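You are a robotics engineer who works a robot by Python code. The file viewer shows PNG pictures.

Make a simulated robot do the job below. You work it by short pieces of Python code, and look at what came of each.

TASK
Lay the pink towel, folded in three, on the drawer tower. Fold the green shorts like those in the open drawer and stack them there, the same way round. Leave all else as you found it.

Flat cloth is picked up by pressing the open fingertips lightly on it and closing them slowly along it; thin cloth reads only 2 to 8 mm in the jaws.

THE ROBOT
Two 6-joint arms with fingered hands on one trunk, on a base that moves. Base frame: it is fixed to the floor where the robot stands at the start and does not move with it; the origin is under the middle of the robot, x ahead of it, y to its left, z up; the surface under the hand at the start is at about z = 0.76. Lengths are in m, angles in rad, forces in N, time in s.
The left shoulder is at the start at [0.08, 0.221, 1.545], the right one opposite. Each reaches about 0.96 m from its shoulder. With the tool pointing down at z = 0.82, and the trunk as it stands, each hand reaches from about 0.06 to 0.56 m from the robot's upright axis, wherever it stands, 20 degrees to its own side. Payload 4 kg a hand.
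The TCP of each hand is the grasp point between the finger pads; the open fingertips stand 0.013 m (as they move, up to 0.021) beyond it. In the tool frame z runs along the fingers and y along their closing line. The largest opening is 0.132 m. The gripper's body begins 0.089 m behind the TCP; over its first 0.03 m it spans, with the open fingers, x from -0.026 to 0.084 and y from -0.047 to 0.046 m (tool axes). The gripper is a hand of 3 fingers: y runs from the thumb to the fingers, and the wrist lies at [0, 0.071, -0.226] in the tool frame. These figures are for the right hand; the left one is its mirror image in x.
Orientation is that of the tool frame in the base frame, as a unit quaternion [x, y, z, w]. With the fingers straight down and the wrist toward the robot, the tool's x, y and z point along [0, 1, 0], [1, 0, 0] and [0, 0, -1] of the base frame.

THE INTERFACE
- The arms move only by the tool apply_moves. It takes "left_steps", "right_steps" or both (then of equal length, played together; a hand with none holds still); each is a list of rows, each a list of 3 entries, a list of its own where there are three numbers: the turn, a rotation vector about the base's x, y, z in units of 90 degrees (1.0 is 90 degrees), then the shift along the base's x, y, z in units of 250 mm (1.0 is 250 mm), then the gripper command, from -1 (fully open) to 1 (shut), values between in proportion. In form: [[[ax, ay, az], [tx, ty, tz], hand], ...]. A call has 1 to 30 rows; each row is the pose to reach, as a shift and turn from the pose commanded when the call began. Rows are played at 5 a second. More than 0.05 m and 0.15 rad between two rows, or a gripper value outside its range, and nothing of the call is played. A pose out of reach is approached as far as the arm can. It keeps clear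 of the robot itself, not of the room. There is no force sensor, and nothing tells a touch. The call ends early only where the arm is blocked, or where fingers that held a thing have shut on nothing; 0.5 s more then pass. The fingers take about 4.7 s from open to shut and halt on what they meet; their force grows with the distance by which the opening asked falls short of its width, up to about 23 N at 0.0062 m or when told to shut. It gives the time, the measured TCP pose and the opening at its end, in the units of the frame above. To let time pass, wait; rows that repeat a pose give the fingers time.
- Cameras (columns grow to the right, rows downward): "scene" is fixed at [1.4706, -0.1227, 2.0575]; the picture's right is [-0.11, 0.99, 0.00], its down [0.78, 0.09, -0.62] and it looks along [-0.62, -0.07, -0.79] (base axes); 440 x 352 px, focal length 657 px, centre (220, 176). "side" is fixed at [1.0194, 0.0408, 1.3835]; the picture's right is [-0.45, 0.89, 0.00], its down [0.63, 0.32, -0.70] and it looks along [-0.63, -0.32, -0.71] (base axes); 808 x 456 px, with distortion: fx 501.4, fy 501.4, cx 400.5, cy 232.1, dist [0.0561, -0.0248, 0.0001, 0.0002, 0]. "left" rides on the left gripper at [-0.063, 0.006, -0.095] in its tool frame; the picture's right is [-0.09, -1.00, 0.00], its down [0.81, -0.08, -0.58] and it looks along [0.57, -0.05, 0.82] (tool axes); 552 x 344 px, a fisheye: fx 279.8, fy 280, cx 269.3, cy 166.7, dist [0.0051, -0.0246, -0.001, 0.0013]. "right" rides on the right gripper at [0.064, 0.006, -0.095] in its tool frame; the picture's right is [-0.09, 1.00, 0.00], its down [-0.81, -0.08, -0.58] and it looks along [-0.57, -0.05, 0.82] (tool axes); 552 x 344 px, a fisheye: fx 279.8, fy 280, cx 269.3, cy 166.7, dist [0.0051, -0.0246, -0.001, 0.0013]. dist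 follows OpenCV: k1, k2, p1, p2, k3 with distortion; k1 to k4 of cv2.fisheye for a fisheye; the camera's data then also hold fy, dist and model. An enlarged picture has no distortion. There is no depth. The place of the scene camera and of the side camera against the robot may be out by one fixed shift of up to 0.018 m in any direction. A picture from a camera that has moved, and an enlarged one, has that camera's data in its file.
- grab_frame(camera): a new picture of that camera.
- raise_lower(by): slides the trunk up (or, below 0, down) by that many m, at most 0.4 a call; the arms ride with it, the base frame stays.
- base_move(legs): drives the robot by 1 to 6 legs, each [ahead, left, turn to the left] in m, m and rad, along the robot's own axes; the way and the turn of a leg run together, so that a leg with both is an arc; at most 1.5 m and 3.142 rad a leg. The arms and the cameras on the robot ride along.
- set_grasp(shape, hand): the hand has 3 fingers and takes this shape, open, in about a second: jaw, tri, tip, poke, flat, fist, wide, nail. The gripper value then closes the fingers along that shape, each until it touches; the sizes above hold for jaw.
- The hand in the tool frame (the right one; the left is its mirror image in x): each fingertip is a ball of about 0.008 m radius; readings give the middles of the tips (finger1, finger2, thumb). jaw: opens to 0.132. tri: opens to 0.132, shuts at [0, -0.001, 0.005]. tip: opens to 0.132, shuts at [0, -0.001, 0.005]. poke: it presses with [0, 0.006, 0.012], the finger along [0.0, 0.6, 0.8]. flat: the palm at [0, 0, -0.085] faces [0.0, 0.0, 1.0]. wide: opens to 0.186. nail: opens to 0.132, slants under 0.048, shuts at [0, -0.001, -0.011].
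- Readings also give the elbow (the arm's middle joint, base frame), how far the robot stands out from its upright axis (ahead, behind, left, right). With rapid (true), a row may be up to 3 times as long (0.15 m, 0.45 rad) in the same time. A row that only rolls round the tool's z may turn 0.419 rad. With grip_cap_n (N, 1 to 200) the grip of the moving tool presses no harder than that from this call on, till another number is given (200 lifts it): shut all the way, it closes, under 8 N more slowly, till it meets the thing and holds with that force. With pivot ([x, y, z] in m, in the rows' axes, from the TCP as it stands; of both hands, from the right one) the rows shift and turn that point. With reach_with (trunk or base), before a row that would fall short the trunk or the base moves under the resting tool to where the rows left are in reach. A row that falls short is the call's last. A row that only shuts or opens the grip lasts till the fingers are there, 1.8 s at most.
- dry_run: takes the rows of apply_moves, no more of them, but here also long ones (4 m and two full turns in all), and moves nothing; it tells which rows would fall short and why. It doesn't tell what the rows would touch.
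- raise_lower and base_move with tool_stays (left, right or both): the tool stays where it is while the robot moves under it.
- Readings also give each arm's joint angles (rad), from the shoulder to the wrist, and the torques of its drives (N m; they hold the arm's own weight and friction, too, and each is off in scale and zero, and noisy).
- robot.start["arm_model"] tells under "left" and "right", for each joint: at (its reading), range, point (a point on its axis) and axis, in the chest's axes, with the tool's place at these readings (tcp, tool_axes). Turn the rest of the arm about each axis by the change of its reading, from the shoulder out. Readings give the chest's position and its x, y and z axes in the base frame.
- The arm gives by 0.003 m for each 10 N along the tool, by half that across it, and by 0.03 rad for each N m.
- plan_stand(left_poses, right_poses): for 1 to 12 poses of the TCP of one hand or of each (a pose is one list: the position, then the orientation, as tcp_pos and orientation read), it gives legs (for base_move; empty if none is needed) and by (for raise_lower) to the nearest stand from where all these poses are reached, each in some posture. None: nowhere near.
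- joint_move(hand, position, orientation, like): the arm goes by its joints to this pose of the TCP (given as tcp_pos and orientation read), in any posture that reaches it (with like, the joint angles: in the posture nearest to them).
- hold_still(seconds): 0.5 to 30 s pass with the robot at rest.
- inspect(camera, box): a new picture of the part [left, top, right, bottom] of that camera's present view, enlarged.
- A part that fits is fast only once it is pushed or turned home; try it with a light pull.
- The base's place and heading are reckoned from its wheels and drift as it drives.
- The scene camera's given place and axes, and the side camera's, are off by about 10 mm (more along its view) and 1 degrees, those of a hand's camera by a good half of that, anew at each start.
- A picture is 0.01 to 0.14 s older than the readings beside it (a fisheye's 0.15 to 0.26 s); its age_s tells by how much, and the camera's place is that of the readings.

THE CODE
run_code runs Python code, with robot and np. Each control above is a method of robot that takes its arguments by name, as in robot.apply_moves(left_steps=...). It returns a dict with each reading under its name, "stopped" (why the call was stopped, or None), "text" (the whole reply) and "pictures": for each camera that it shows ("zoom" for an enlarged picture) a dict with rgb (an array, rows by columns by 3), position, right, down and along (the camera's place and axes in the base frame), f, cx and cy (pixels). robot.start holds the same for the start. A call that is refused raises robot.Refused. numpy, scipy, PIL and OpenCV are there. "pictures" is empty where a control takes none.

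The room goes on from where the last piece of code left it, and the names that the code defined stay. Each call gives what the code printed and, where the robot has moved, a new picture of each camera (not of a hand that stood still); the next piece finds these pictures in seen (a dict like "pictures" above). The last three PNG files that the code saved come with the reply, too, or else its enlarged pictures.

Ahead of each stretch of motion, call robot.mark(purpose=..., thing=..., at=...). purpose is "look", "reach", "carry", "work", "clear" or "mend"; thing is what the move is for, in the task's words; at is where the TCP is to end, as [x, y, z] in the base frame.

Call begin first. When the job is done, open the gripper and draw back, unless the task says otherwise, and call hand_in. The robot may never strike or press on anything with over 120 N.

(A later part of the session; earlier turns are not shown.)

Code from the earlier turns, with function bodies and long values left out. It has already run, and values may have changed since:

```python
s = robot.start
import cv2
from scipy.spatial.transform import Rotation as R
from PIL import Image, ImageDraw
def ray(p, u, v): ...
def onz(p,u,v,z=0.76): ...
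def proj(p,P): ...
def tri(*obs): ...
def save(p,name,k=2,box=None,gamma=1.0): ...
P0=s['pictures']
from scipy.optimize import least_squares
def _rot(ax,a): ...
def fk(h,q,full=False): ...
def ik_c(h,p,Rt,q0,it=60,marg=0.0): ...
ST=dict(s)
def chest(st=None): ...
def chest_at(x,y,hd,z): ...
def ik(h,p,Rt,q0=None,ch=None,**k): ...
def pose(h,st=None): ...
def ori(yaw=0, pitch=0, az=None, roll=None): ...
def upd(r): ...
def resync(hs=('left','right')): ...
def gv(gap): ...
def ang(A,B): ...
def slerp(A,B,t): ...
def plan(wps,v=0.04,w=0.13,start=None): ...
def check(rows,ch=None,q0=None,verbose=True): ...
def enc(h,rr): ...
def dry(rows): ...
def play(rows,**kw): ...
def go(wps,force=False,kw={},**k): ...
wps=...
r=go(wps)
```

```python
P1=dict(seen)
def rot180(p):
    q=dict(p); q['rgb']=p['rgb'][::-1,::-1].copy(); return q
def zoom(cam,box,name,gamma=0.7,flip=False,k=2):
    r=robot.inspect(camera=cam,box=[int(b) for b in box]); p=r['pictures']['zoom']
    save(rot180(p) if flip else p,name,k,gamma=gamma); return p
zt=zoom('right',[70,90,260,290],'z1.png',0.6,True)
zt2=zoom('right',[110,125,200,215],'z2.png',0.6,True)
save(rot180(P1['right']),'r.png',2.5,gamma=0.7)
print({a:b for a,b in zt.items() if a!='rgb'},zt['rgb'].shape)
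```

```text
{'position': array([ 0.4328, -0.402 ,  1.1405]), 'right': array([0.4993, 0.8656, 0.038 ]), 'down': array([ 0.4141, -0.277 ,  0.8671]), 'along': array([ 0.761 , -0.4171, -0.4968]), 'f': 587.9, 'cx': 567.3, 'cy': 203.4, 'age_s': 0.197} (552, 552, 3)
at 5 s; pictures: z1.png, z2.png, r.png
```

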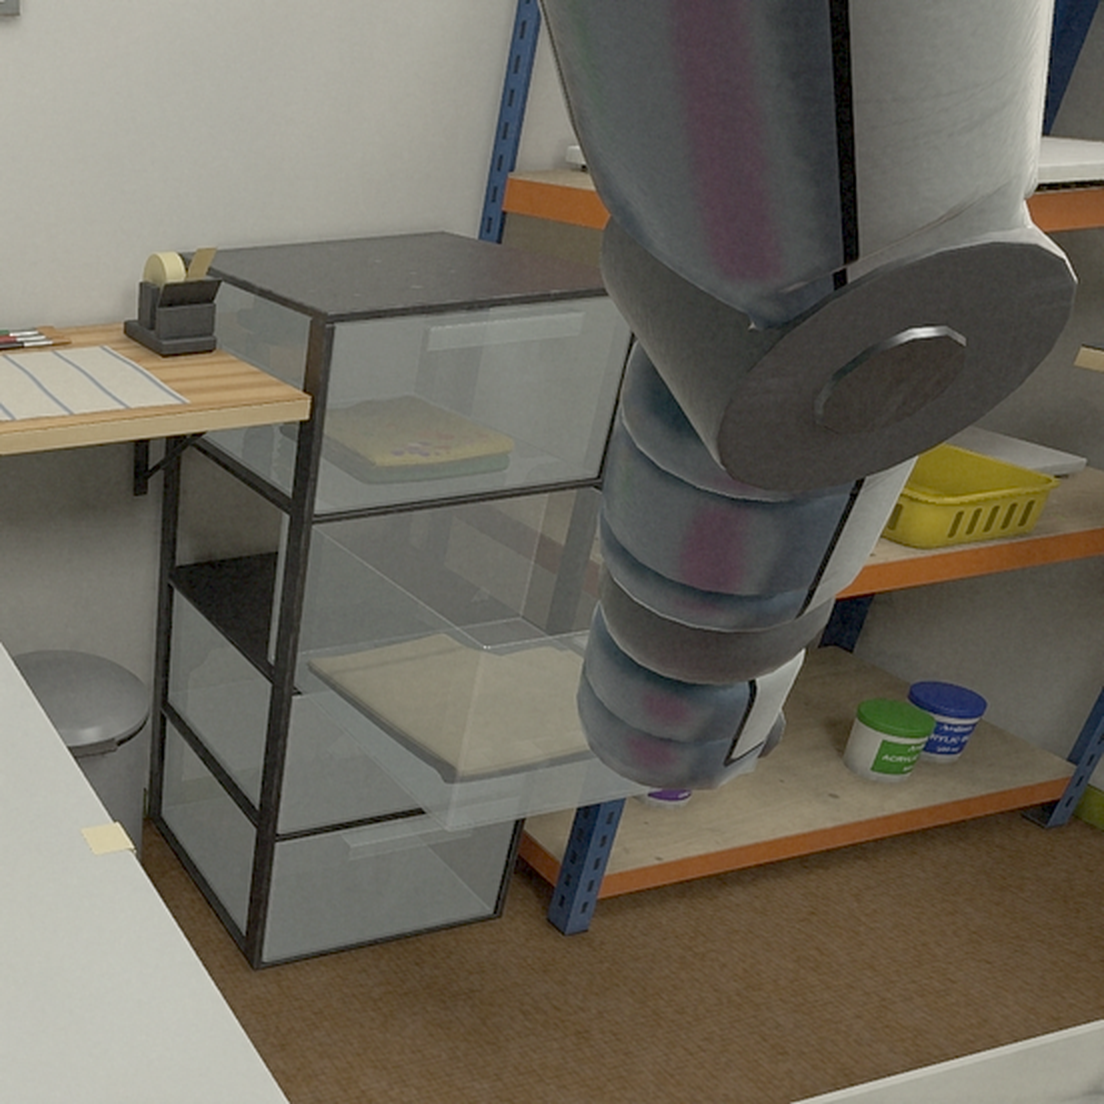

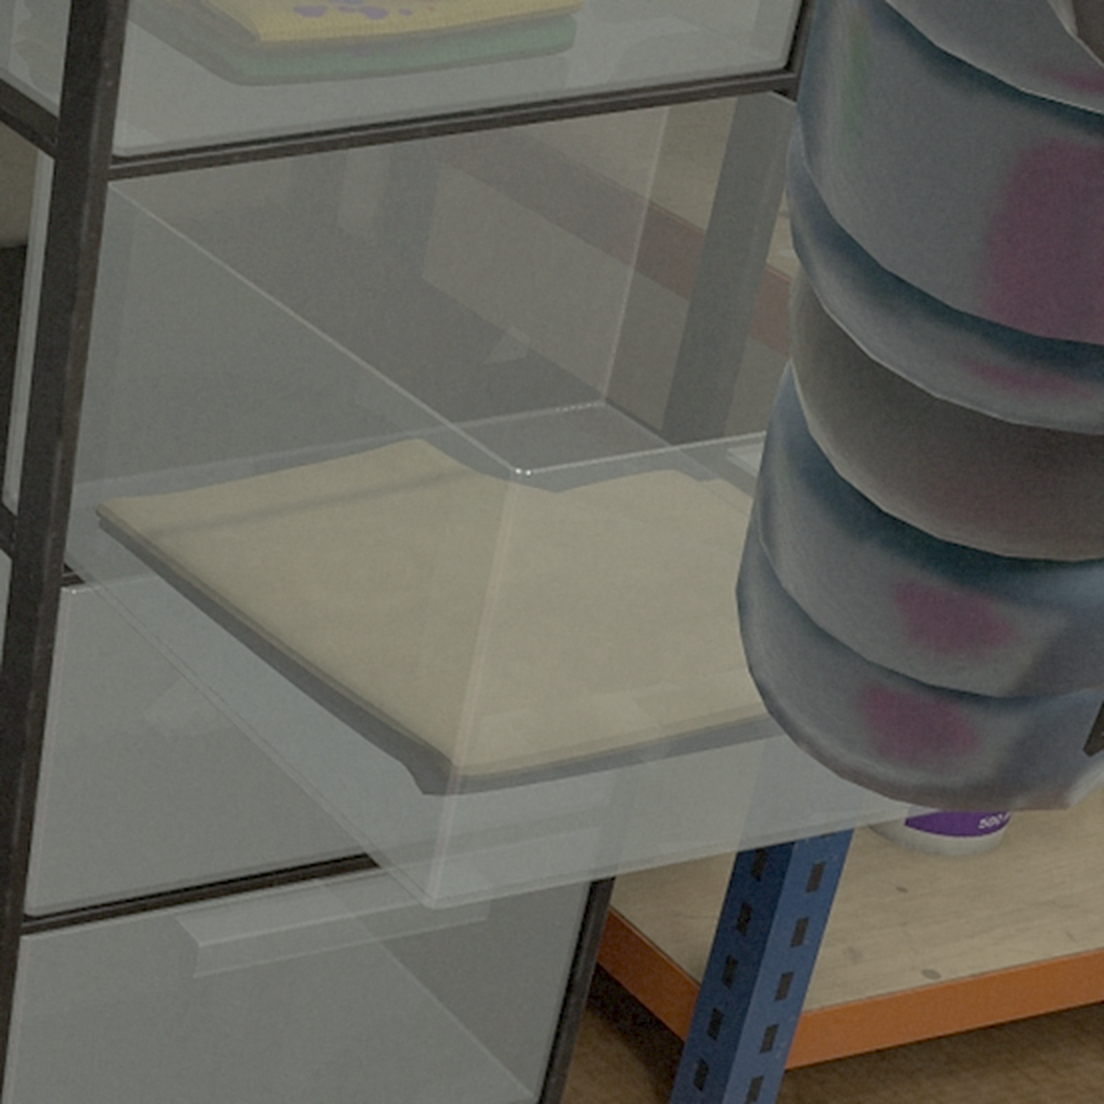

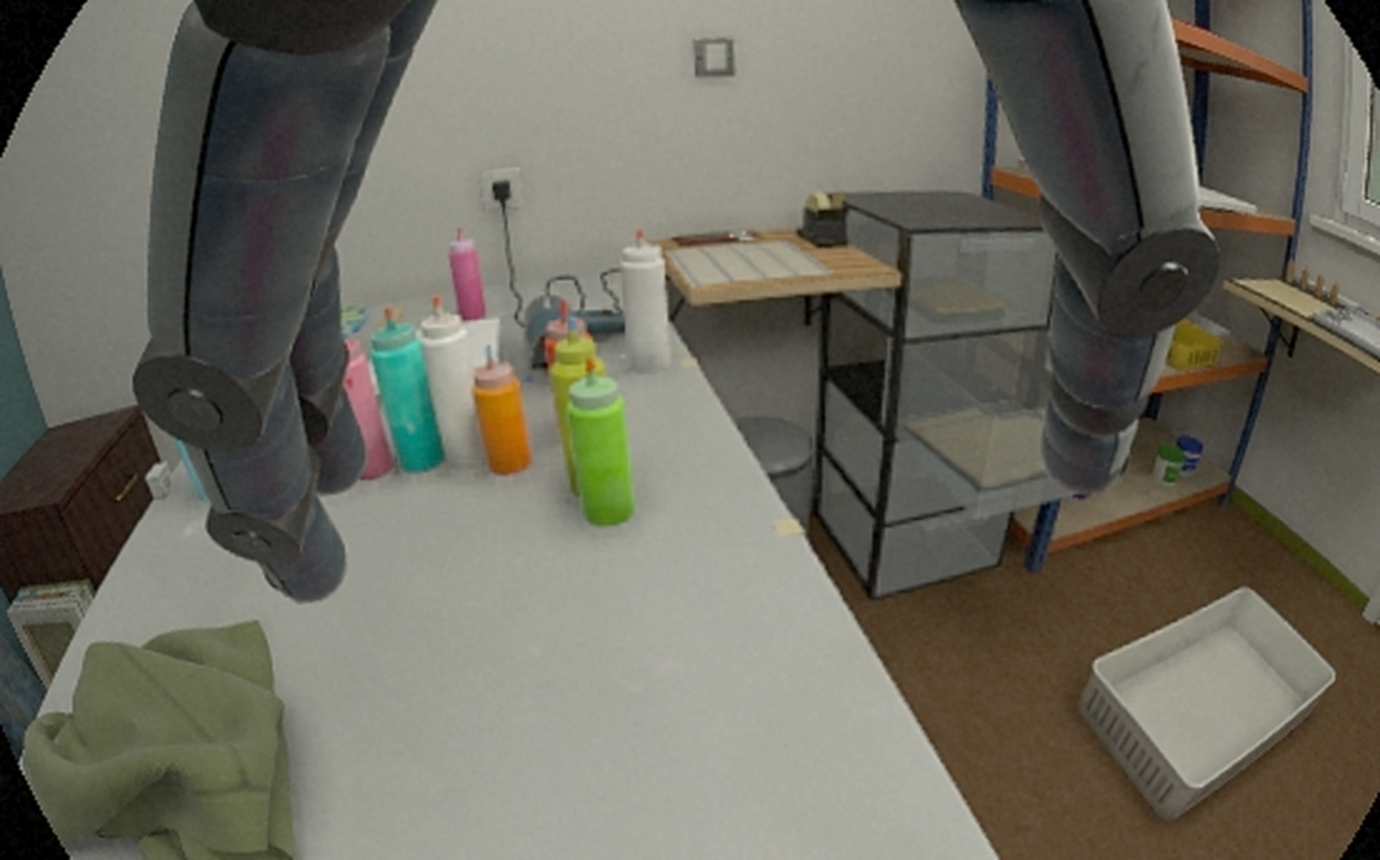

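```python
def ortho(p,xr,yr,z=0.76,res=0.001,frame=None,gamma=0.75,grid=0.1):
    # picture: up = +x (frame), left = +y
    xs=np.arange(xr[1],xr[0],-res); ys=np.arange(yr[1],yr[0],-res)
    X,Y=np.meshgrid(xs,ys,indexing='ij'); P=np.stack([X.ravel(),Y.ravel(),np.full(X.size,z)],1)
    if frame is not None:
        o,a=frame; P=P@_rot([0,0,1],a).T+np.array([o[0],o[1],0])
    uv=proj(p,P).reshape(X.shape+(2,)).astype(np.float32)
    a=cv2.remap(p['rgb'],uv[...,0],uv[...,1],cv2.INTER_CUBIC)
    a=(255*(a/255.)**gamma).astype(np.uint8)
    im=Image.fromarray(a); d=ImageDraw.Draw(im,'RGBA')
    if grid:
        for x in np.arange(np.ceil(xr[0]/grid)*grid,xr[1],grid):
            v=(xr[1]-x)/res; d.line([(0,v),(im.width,v)],fill=(0,255,255,70)); d.text((2,v),f'{x:.2f}',fill=(255,255,0))
        for y in np.arange(np.ceil(yr[0]/grid)*grid,yr[1],grid):
            u=(yr[1]-y)/res; d.line([(u,0),(u,im.height)],fill=(0,255,255,70)); d.text((u+2,2),f'{y:.2f}',fill=(255,255,0))
    return im
def hcat(ims):
    W=sum(i.width for i in ims); H=max(i.height for i in ims); o=Image.new('RGB',(W,H)); x=0
    for i in ims: o.paste(i,(x,0)); x+=i.width
    return o
def vcat(ims):
    W=max(i.width for i in ims); H=sum(i.height for i in ims); o=Image.new('RGB',(W,H)); y=0
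    for i in ims: o.paste(i,(0,y)); y+=i.height
    return o
hcat([ortho(P1['right'],(-1,2.6),(-2.8,0.2),0.0,0.005,grid=0.25,gamma=0.6),ortho(P0['right'],(-1,2.6),(-2.8,0.2),0.0,0.005,grid=0.25,gamma=0.6)]).save('a.png')
hcat([ortho(P1['side'],(-1.5,1.5),(-2.5,1.5),0.0,0.005,grid=0.25,gamma=0.6),ortho(P0['left'],(-1.5,1.5),(-1.0,1.5),0.0,0.005,grid=0.25,gamma=0.6)]).save('b.png')
vcat([hcat([ortho(P1[c],(0.2,1.3),(-0.9,0.3),0.76,0.002) for c in ('scene','side')]),hcat([ortho(P1[c],(0.2,1.3),(-0.9,0.3),0.76,0.002) for c in ('left','right')])]).save('c.png')
```

```text
at 5 s; pictures: a.png, b.png, c.png
```

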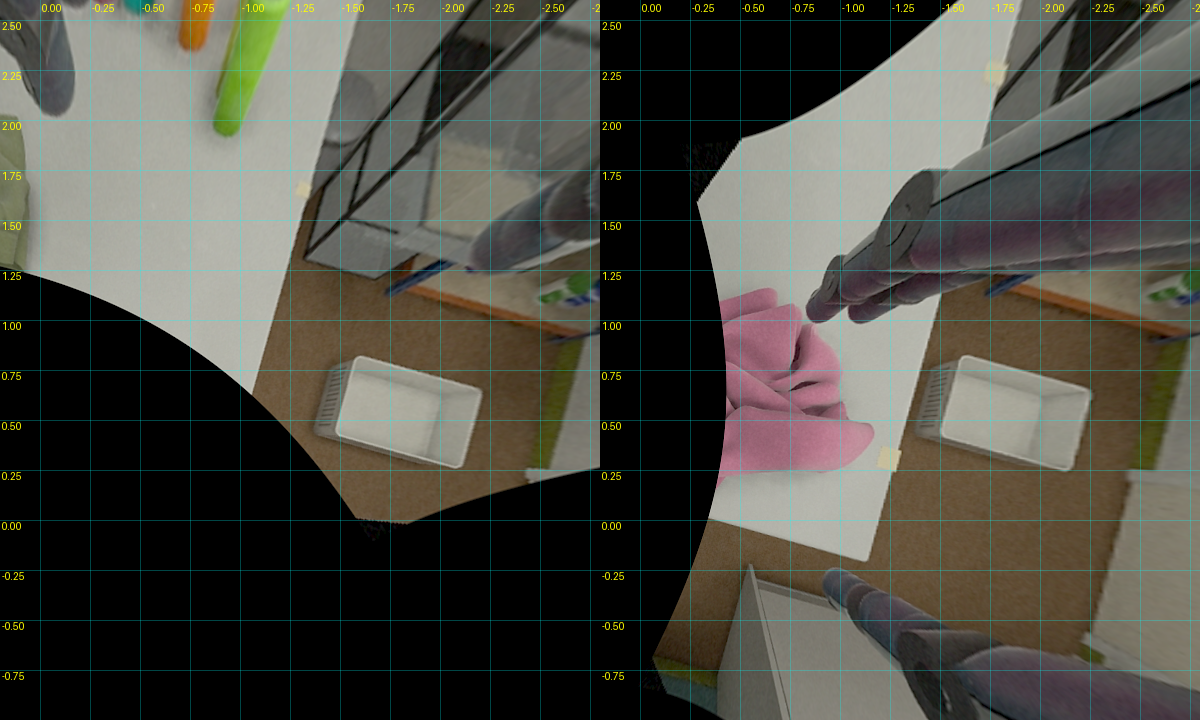

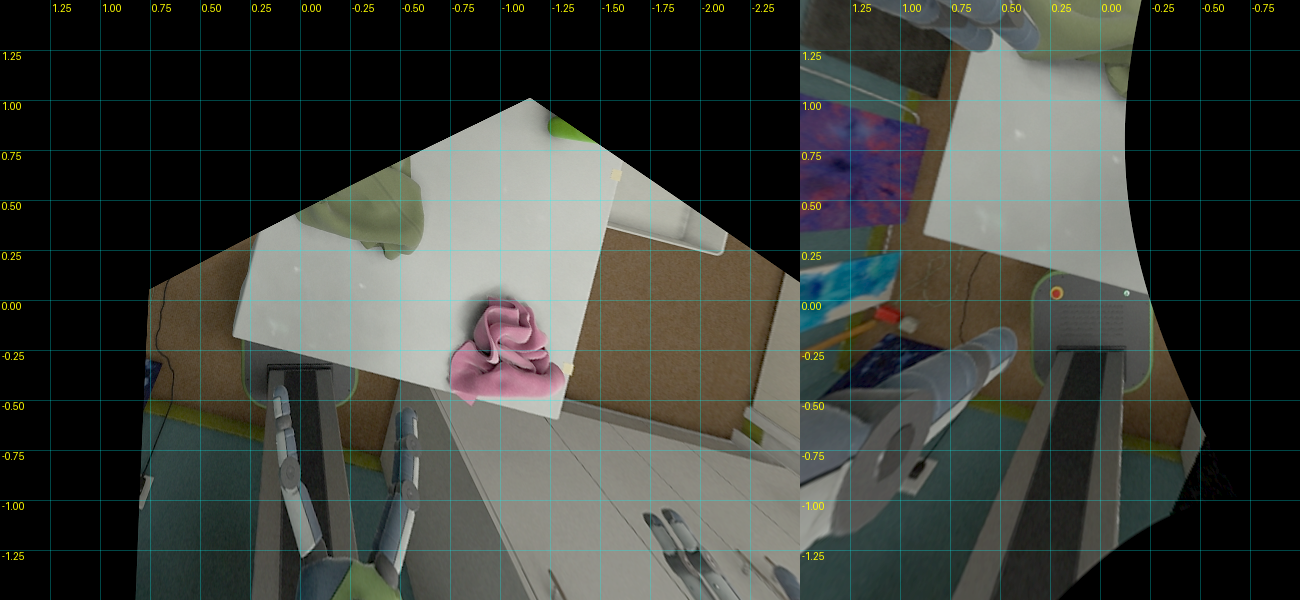

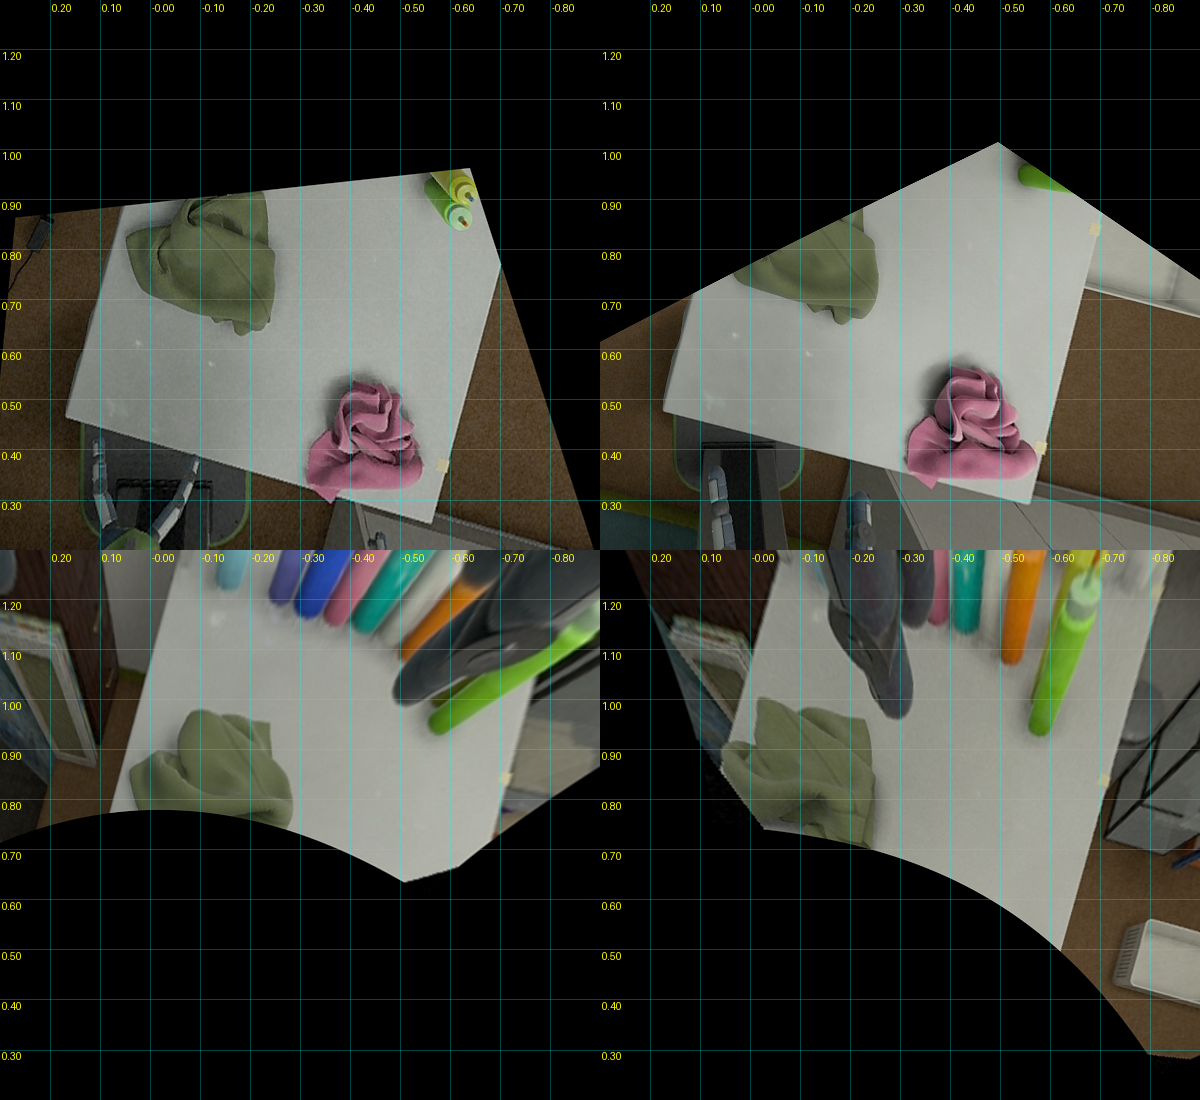

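```python
za=zoom('side',[245,125,400,250],'z1.png',0.8,k=1.6)
zb=zoom('scene',[98,112,202,204],'z2.png',0.8,k=2.5)
zc=zoom('scene',[190,228,340,352],'z3.png',0.6,k=2.5)
print(za['rgb'].shape,zb['rgb'].shape)
```

```text
(455, 808, 3) (352, 440, 3)
at 5 s; pictures: z1.png, z2.png, z3.png
```

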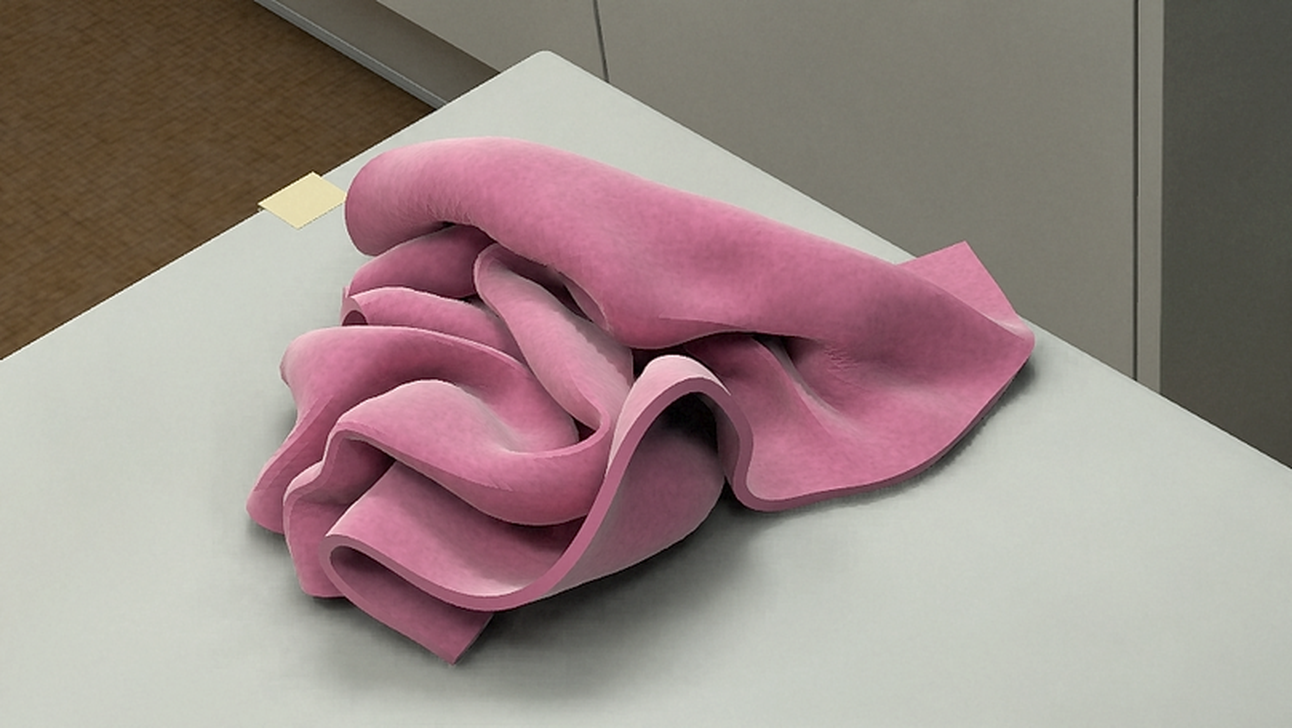

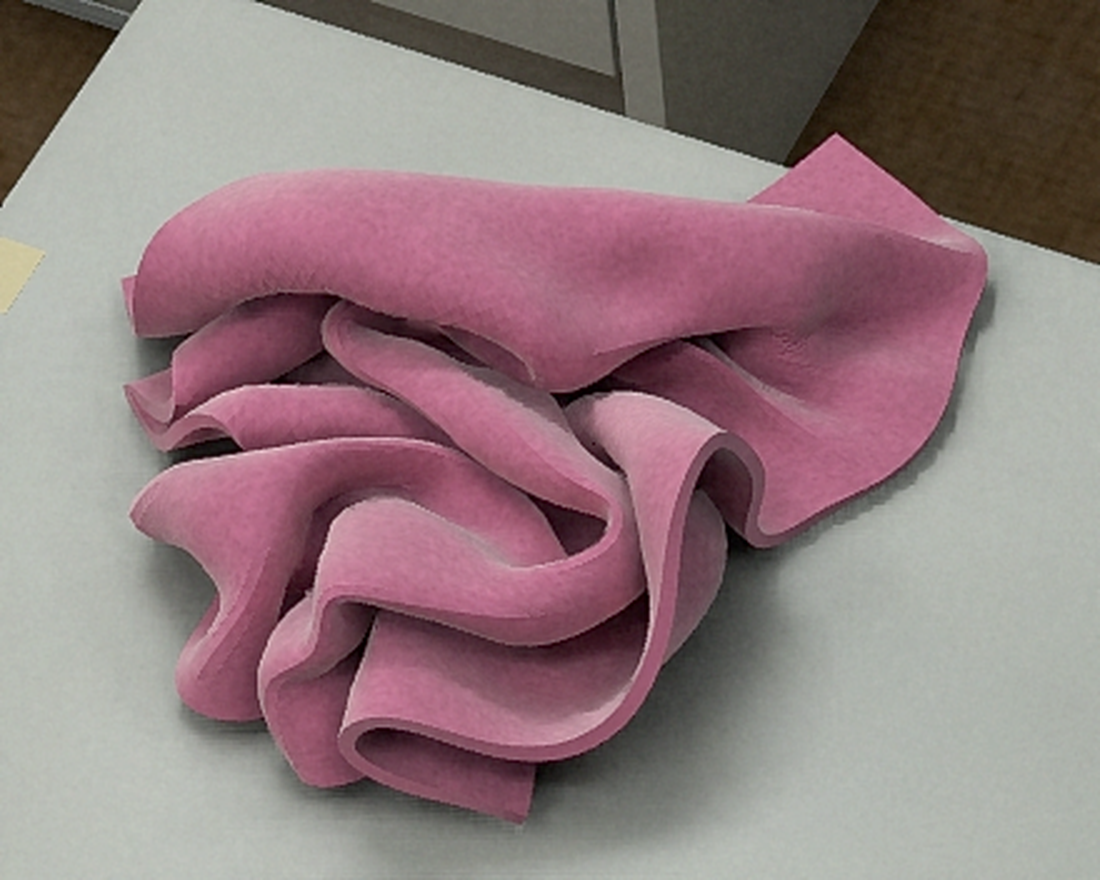

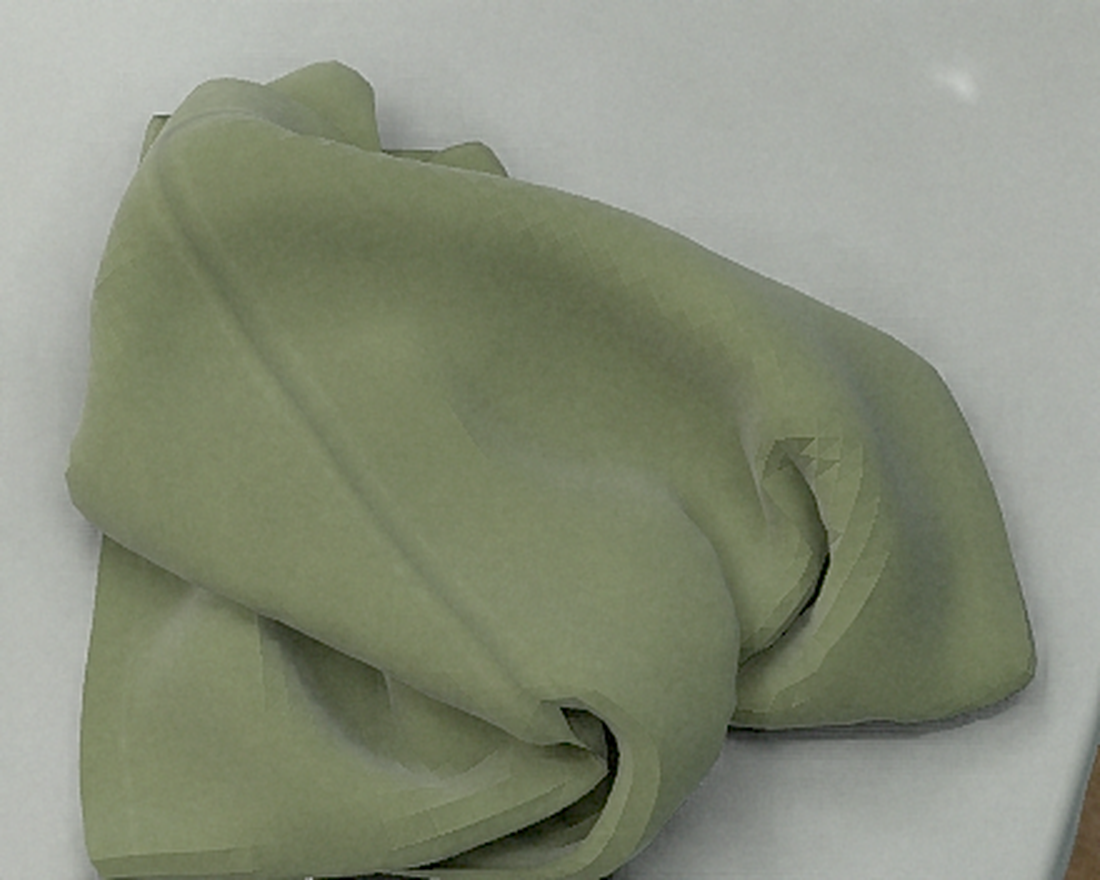

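```python
def tips(h,st=None):
    st=st or ST; p,Rt=pose(h,st); return p+np.array(st[h+'_fingertips'])@Rt.T
ST0=dict(s); ST1=dict(ST)
def patch(p,uv,r=12,k=10,marks=(),gamma=0.7,label=''):
    u0=int(round(uv[0]))-r; v0=int(round(uv[1]))-r
    a=(255*(p['rgb']/255.)**gamma).astype(np.uint8)
    im=Image.fromarray(a).crop((u0,v0,u0+2*r,v0+2*r)).resize((2*r*k,2*r*k),Image.BICUBIC); d=ImageDraw.Draw(im)
    for m in marks:
        x=(m[0]-u0)*k; y=(m[1]-v0)*k; d.ellipse([x-3,y-3,x+3,y+3],outline=(255,0,0))
    d.text((2,2),f'{label} o=({u0},{v0}) k={k}',fill=(255,255,0)); d.rectangle([0,0,im.width-1,im.height-1],outline=(0,0,0))
    return im
def overlay(p,pts,name=None,k=2,gamma=0.7,rad=None,col=(255,0,0),lines=()):
    a=(255*(p['rgb']/255.)**gamma).astype(np.uint8)
    im=Image.fromarray(a); im=im.resize((int(im.width*k),int(im.height*k)),Image.LANCZOS); d=ImageDraw.Draw(im)
    for P in pts:
        u,v=proj(p,P)*k; rr=3 if rad is None else rad*p['f']*k/np.linalg.norm(P-p['position'])
        d.ellipse([u-rr,v-rr,u+rr,v+rr],outline=col)
    for L in lines:
        L=np.array(L); PP=np.vstack([np.linspace(L[i],L[i+1],20) for i in range(len(L)-1)]); uv=proj(p,PP)*k
        for i in range(len(uv)-1):
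            if np.abs(uv[i:i+2]).max()<4000: d.line([tuple(uv[i]),tuple(uv[i+1])],fill=(0,255,255))
    if name: im.save(name)
    return im
def Z(cam,box): return robot.inspect(camera=cam,box=[int(b) for b in box])['pictures']['zoom']
T1=np.vstack([tips('left'),tips('right')])
zs=[Z('side',[410,150,650,285]),Z('side',[190,0,330,80]),Z('scene',[265,115,375,203]),Z('scene',[75,45,175,125])]
vcat([hcat([overlay(z,T1,k=1,rad=0.008) for z in zs[:2]]),hcat([overlay(z,T1,k=808/440,rad=0.008) for z in zs[2:]])]).save('a.png')
hcat([overlay(P1['left'],tips('left'),k=1.5,rad=0.008),overlay(P1['right'],tips('right'),k=1.5,rad=0.008)]).save('b.png')
T0=np.vstack([tips('left',ST0),tips('right',ST0)])
hcat([overlay(P0['side'],T0,k=2,rad=0.008).crop((400,100,1200,600)),overlay(P0['scene'],T0,k=3,rad=0.008).crop((250,250,1000,750))]).save('c.png')
for z in zs: print({a:b for a,b in z.items() if a in('f','cx','cy')})
```

```text
{'f': 1693.0, 'cx': -28.2, 'cy': 276.7}
{'f': 2878.9, 'cx': 1200.9, 'cy': 1317.4}
{'f': 2627.4, 'cx': -180.0, 'cy': 244.0}
{'f': 2890.1, 'cx': 638.0, 'cy': 576.4}
at 5 s; pictures: a.png, b.png, c.png
```

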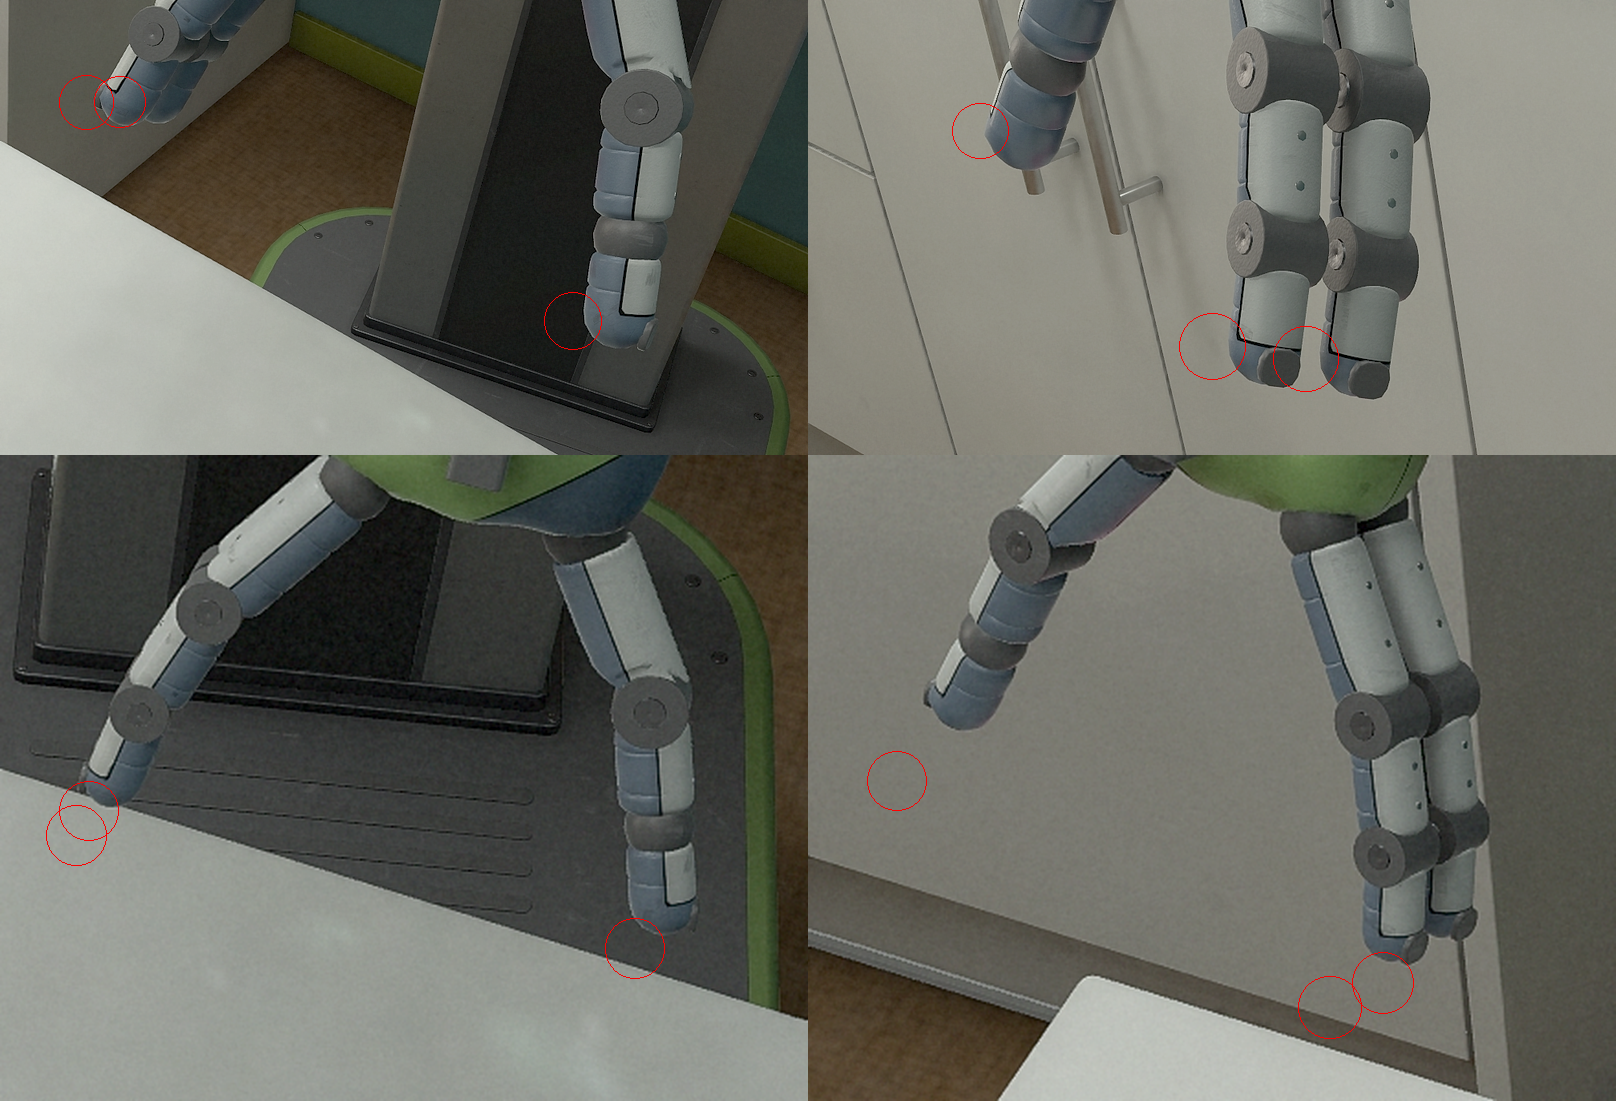

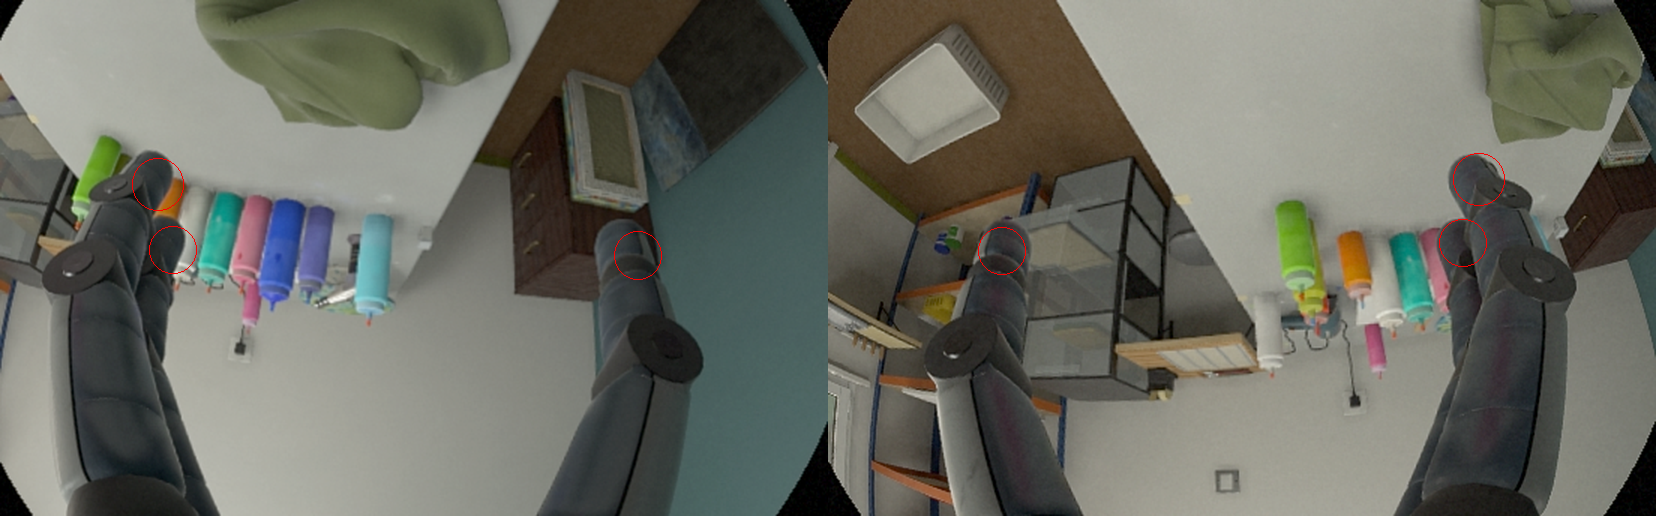

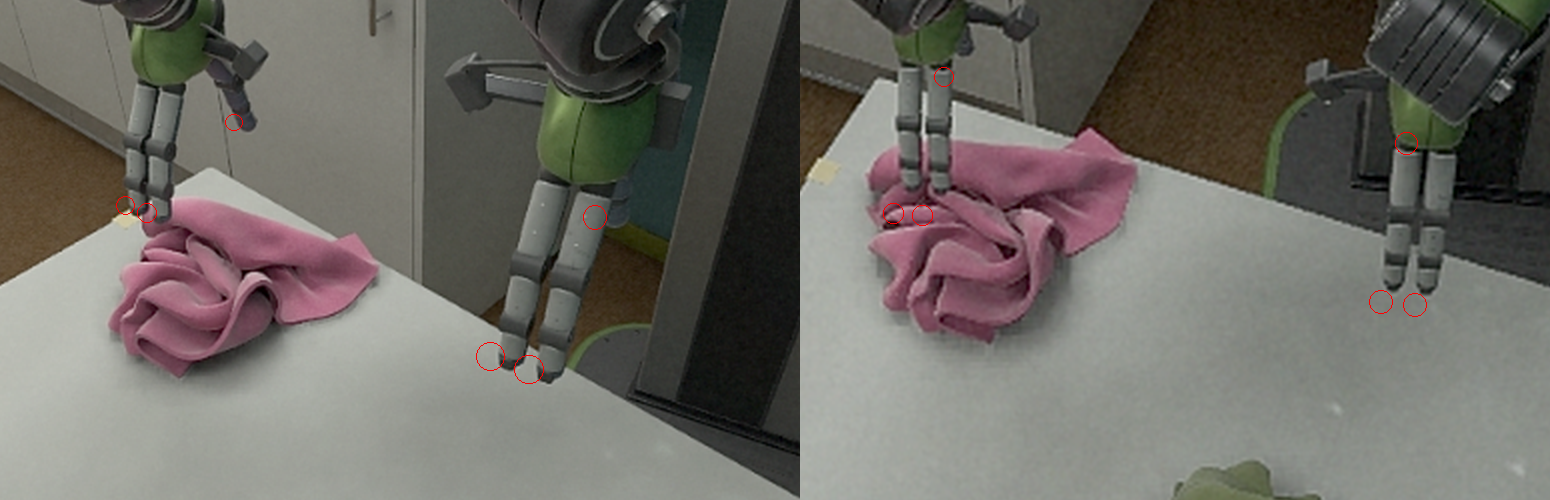

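```python
items=[('sc NR',P1['scene'],(110,110)),('sc NL',P1['scene'],(382,195)),('sc tape1',P1['scene'],(91,141)),('sc spot1',P1['scene'],(261,219)),('sc spot2',P1['scene'],(322,239)),('sc gtip',P1['scene'],(21,303)),
('sd NL',P1['side'],(650,327)),('sd tape2',P1['side'],(27,293)),('sd spot1',P1['side'],(435,311)),('sd spot2',P1['side'],(522,370)),('sd basket',P1['side'],(32,184)),('sd tape1',P1['side'],(263,160)),
('r0 NR',P0['right'],(152,184)),('r0 tape1',P0['right'],(260,195)),('r0 tape2',P0['right'],(520,221)),('r0 basket',P0['right'],(269,292)),('l0 NL',P0['left'],(296,210)),('l0 spot1',P0['left'],(231,12)),
('l0 spot2',P0['left'],(198,124)),('r1 tape2',P1['right'],(236,133)),('r1 gtip',P1['right'],(315,196)),('l1 tape2',P1['left'],(22,80)),('l1 gtip',P1['left'],(52,148)),('r1 basket',P1['right'],(20,73)),
('l1 socket',P1['left'],(160,232)),('r1 socket',P1['right'],(351,267)),('l1 pinktip',P1['left'],(166,220)),('r1 pinktip',P1['right'],(368,250)),('l1 tealtip',P1['left'],(140,194)),('r1 tealtip',P1['right'],(396,219))]
ims=[patch(p,uv,12,10,label=l) for l,p,uv in items]
vcat([hcat(ims[i:i+6]) for i in range(0,len(ims),6)]).save('a.png')
```

```text
at 5 s; pictures: a.png
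```

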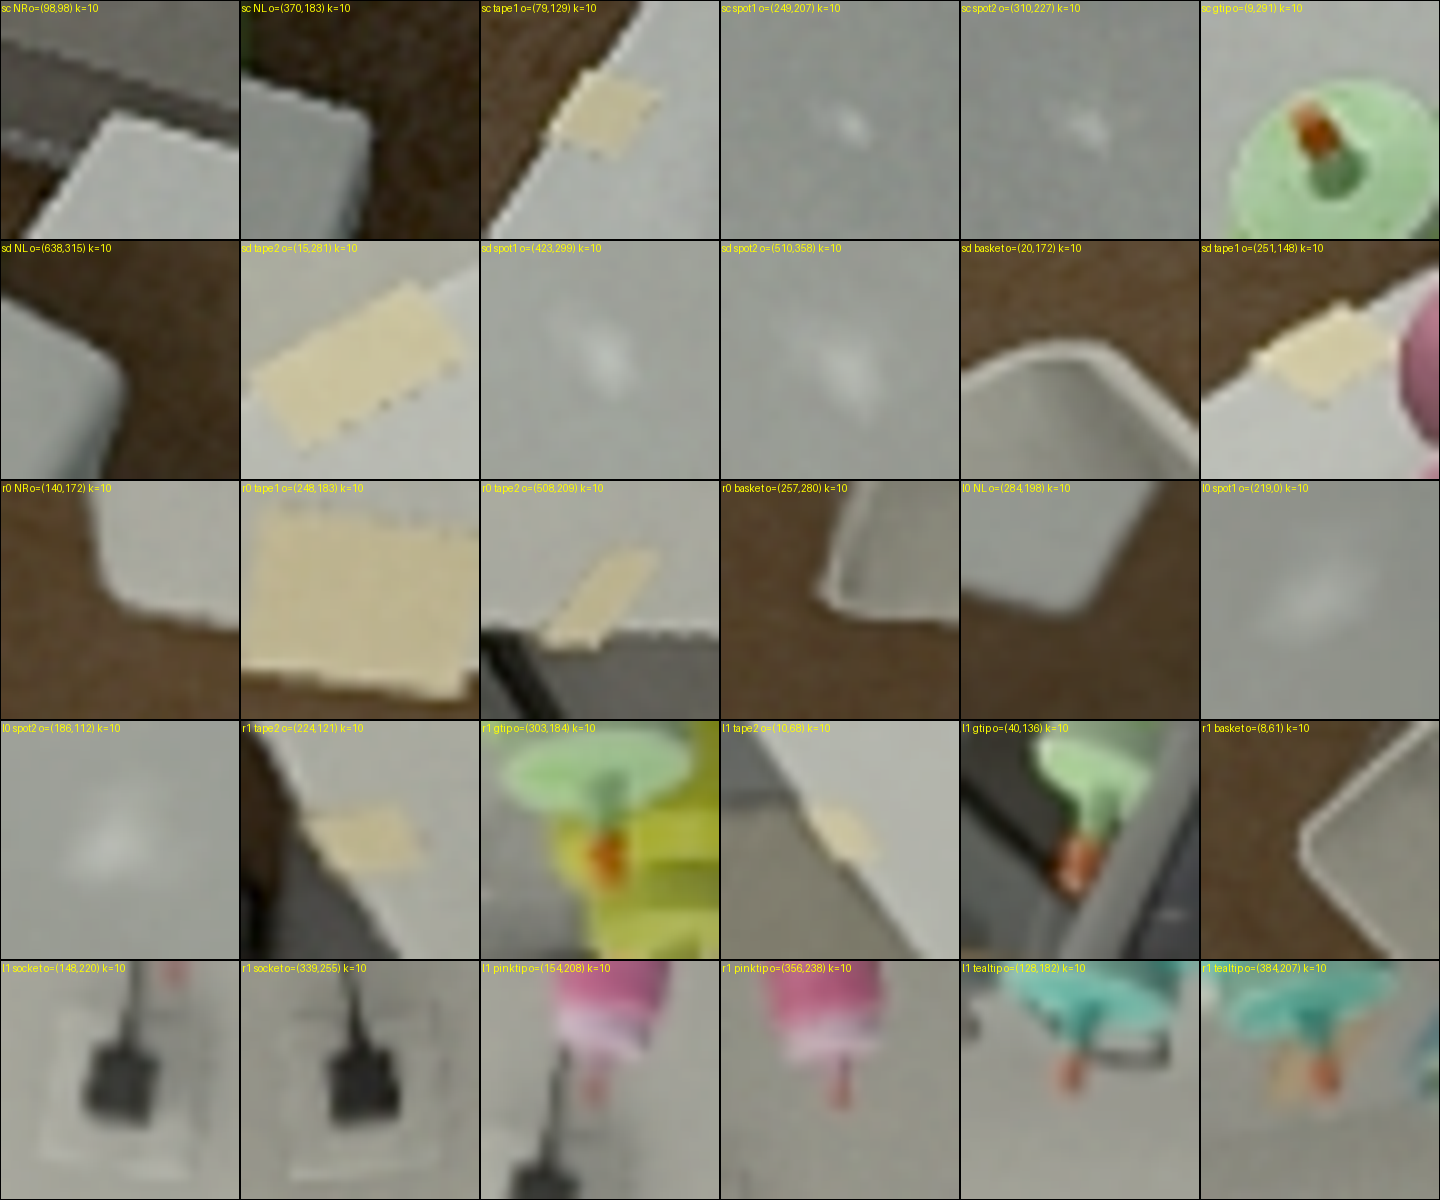

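```python
CAL={c:np.zeros(6) for c in ('scene','side','left','right')}
def cor(p,cam,cal=None):
    x=(cal or CAL)[cam]; B=np.array([p['right'],p['down'],p['along']]).T
    q=dict(p); q['position']=np.array(p['position'])+B@x[:3]; B2=B@R.from_rotvec(x[3:]).as_matrix()
    q['right'],q['down'],q['along']=B2.T; return q
OBS=[] # (cam,pic,name or xyz,(u,v),sigma_px)
def ob(cam,p,n,uv,sg=0.7): OBS.append((cam,{k:v for k,v in p.items() if k!='rgb'},n,np.array(uv,float),sg))
for n,uv in dict(NR=(109.2,109.1),NL=(383.2,194.8),t1=(91.3,140.3),s1=(262.2,219.5),s2=(322.8,239.8),g=(20.6,304)).items(): ob('scene',P1['scene'],n,uv,0.5)
for n,uv in dict(NR=(305,133.6),NL=(650.5,328.3),t2=(26.8,293.6),s1=(435.6,310.8),s2=(522.5,371.3),bk=(32,182.5),t1=(263.8,159.3)).items(): ob('side',P1['side'],n,uv,1.5 if n in('bk','NL') else 0.7)
for n,uv in dict(NR=(150.8,184),t1=(260.1,195.2),t2=(520,220.8),bk=(267.8,292.3)).items(): ob('right',P0['right'],n,uv,1.2)
for n,uv in dict(NL=(295.5,211.2),s1=(230.8,11.5),s2=(197.3,124.5)).items(): ob('left',P0['left'],n,uv,1)
for n,uv in dict(t2=(236.5,133.1),g=(315.7,198),bk=(18,73.8),so=(351.3,267.5),pk=(368,251),te=(396.5,218.8)).items(): ob('right',P1['right'],n,uv,1)
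for n,uv in dict(t2=(22.3,79.5),g=(51.7,150.8),so=(160,232.5),pk=(165.5,221),te=(139.2,193.5)).items(): ob('left',P1['left'],n,uv,1)
def obtip(cam,p,T,pred,act,sg):
    uv=proj(p,T); i=np.argmin(np.linalg.norm(uv-np.array(pred),axis=1)); ob(cam,p,T[i].copy(),act,sg)
for pr,ac in [((86,102),(127,99)),((120,101),(160,99)),((573,320),(615,318))]: obtip('side',zs[0],T1,pr,ac,4)
for pr,ac in [((980,131),(1025,137)),((1212,346),(1262,352)),((1306,358),(1353,364))]: obtip('side',zs[1],T1,np.array(pr)-[808,0],np.array(ac)-[808,0],5)
kk=808/440
for pr,ac in [((76,835),(108,777)),((635,948),(661,903))]: obtip('scene',zs[2],T1,(np.array(pr)-[0,455])/kk,(np.array(ac)-[0,455])/kk,3)
for pr,ac in [((897,781),(965,697)),((1330,1007),(1394,931)),((1383,983),(1448,908))]: obtip('scene',zs[3],T1,(np.array(pr)-[808,455])/kk,(np.array(ac)-[808,455])/kk,3)
for pr,ac in [((158,184),(150,175)),((173,249),(163,240)),((637,255),(620,245))]: obtip('left',P1['left'],tips('left',ST1),np.array(pr)/1.5,np.array(ac)/1.5,2.5)
for pr,ac in [((1478,179),(1474,180)),((1463,243),(1460,243)),((1003,250),(1003,246))]: obtip('right',P1['right'],tips('right',ST1),(np.array(pr)-[828,0])/1.5,(np.array(ac)-[828,0])/1.5,2.5)
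for pr,ac in [((125,205),(137,207)),((148,213),(161,215)),((234,122),(245,123)),((490,356),(513,357)),((528,369),(549,371))]: obtip('side',P0['side'],T0,(np.array(pr)+[400,100])/2,(np.array(ac)+[400,100])/2,1.3)
for pr,ac in [((893,213),(912,184)),((922,215),(941,186)),((1380,302),(1394,281)),((1415,305),(1427,284))]: obtip('scene',P0['scene'],T0,(np.array(pr)+[-550,250])/3,(np.array(ac)+[-550,250])/3,1)
ONT={'NR':0.003,'NL':0.003,'t1':0.001,'t2':0.001,'s1':0.001,'s2':0.001}
ZPRI=[0.76,0.02]
def bundle(verbose=True):
    names=sorted({o[2] for o in OBS if isinstance(o[2],str)})
    X0=[tri(*[(cor(p,c),*uv) for c,p,n,uv,sg in OBS if isinstance(n,str) and n==nm])[0] for nm in names]
    cams=list(CAL)
    def res(x):
        cal={c:x[6*i:6*i+6] for i,c in enumerate(cams)}; zt=x[24]; X=dict(zip(names,x[25:].reshape(-1,3))); r=[]
        for c,p,n,uv,sg in OBS: r+=list((proj(cor(p,c,cal),X[n] if isinstance(n,str) else n)-uv)/sg)
        for c in cams: r+=list(cal[c]/(np.array([.015,.015,.02,.015,.015,.015]) if c in('scene','side') else np.array([.004,.004,.005,.008,.008,.008])))
        for n,sg in ONT.items(): r.append((X[n][2]-zt)/sg)
        r.append((zt-ZPRI[0])/ZPRI[1])
        return np.array(r)
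    o=least_squares(res,np.r_[np.concatenate([CAL[c] for c in cams]),0.76,np.ravel(X0)],loss='soft_l1',x_scale=0.01)
    for i,c in enumerate(cams): CAL[c]=o.x[6*i:6*i+6]
    X=dict(zip(names,o.x[25:].reshape(-1,3)))
    if verbose:
        print(CAL,'zt',o.x[24]); print(X); print('rms',np.sqrt(np.mean(o.fun**2)),'max',np.abs(o.fun).max())
        print('sd zt',np.sqrt(np.linalg.inv(o.jac.T@o.jac)[24,24]))
    return X,o.x[24]
LM,ZT=bundle()
d=LM['NL']-LM['NR']; print(np.degrees(np.arctan2(d[1],d[0]))-90,np.linalg.norm(d)); d=LM['t2']-LM['t1']; print(np.degrees(np.arctan2(d[1],d[0])))
```

```text
{'scene': array([-0.0094, -0.0056, -0.0185, -0.0175, -0.0014, -0.0171]), 'side': array([-0.0104, -0.0006, -0.0004, -0.0013, -0.003 ,  0.007 ]), 'left': array([ 0.0049,  0.0036, -0.0024, -0.0001,  0.0031,  0.0044]), 'right': array([-0.0011,  0.0008, -0.002 , -0.0019,  0.0113, -0.0097])} zt 0.7603603406106574
{'NL': array([0.4897, 0.1646, 0.7596]), 'NR': array([ 0.2965, -0.5687,  0.7593]), 'bk': array([ 0.3079, -1.9046,  0.1393]), 'g': array([ 0.958 , -0.5728,  0.9132]), 'pk': array([ 1.6505, -0.5847,  0.9203]), 's1': array([ 0.6014, -0.1257,  0.7604]), 's2': array([0.6401, 0.0203, 0.7604]), 'so': array([ 1.8501, -0.7114,  0.9505]), 't1': array([ 0.4119, -0.5904,  0.7605]), 't2': array([ 0.8472, -0.7047,  0.7603]), 'te': array([ 1.1657, -0.4225,  0.9399])}
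rms 0.43559703383773646 max 1.4074837181470758
sd zt 0.0018513960879650677
-14.76294050617878 0.758402547031109
-14.713635189970441
at 5 s; pictures: none, as the robot has not moved
```

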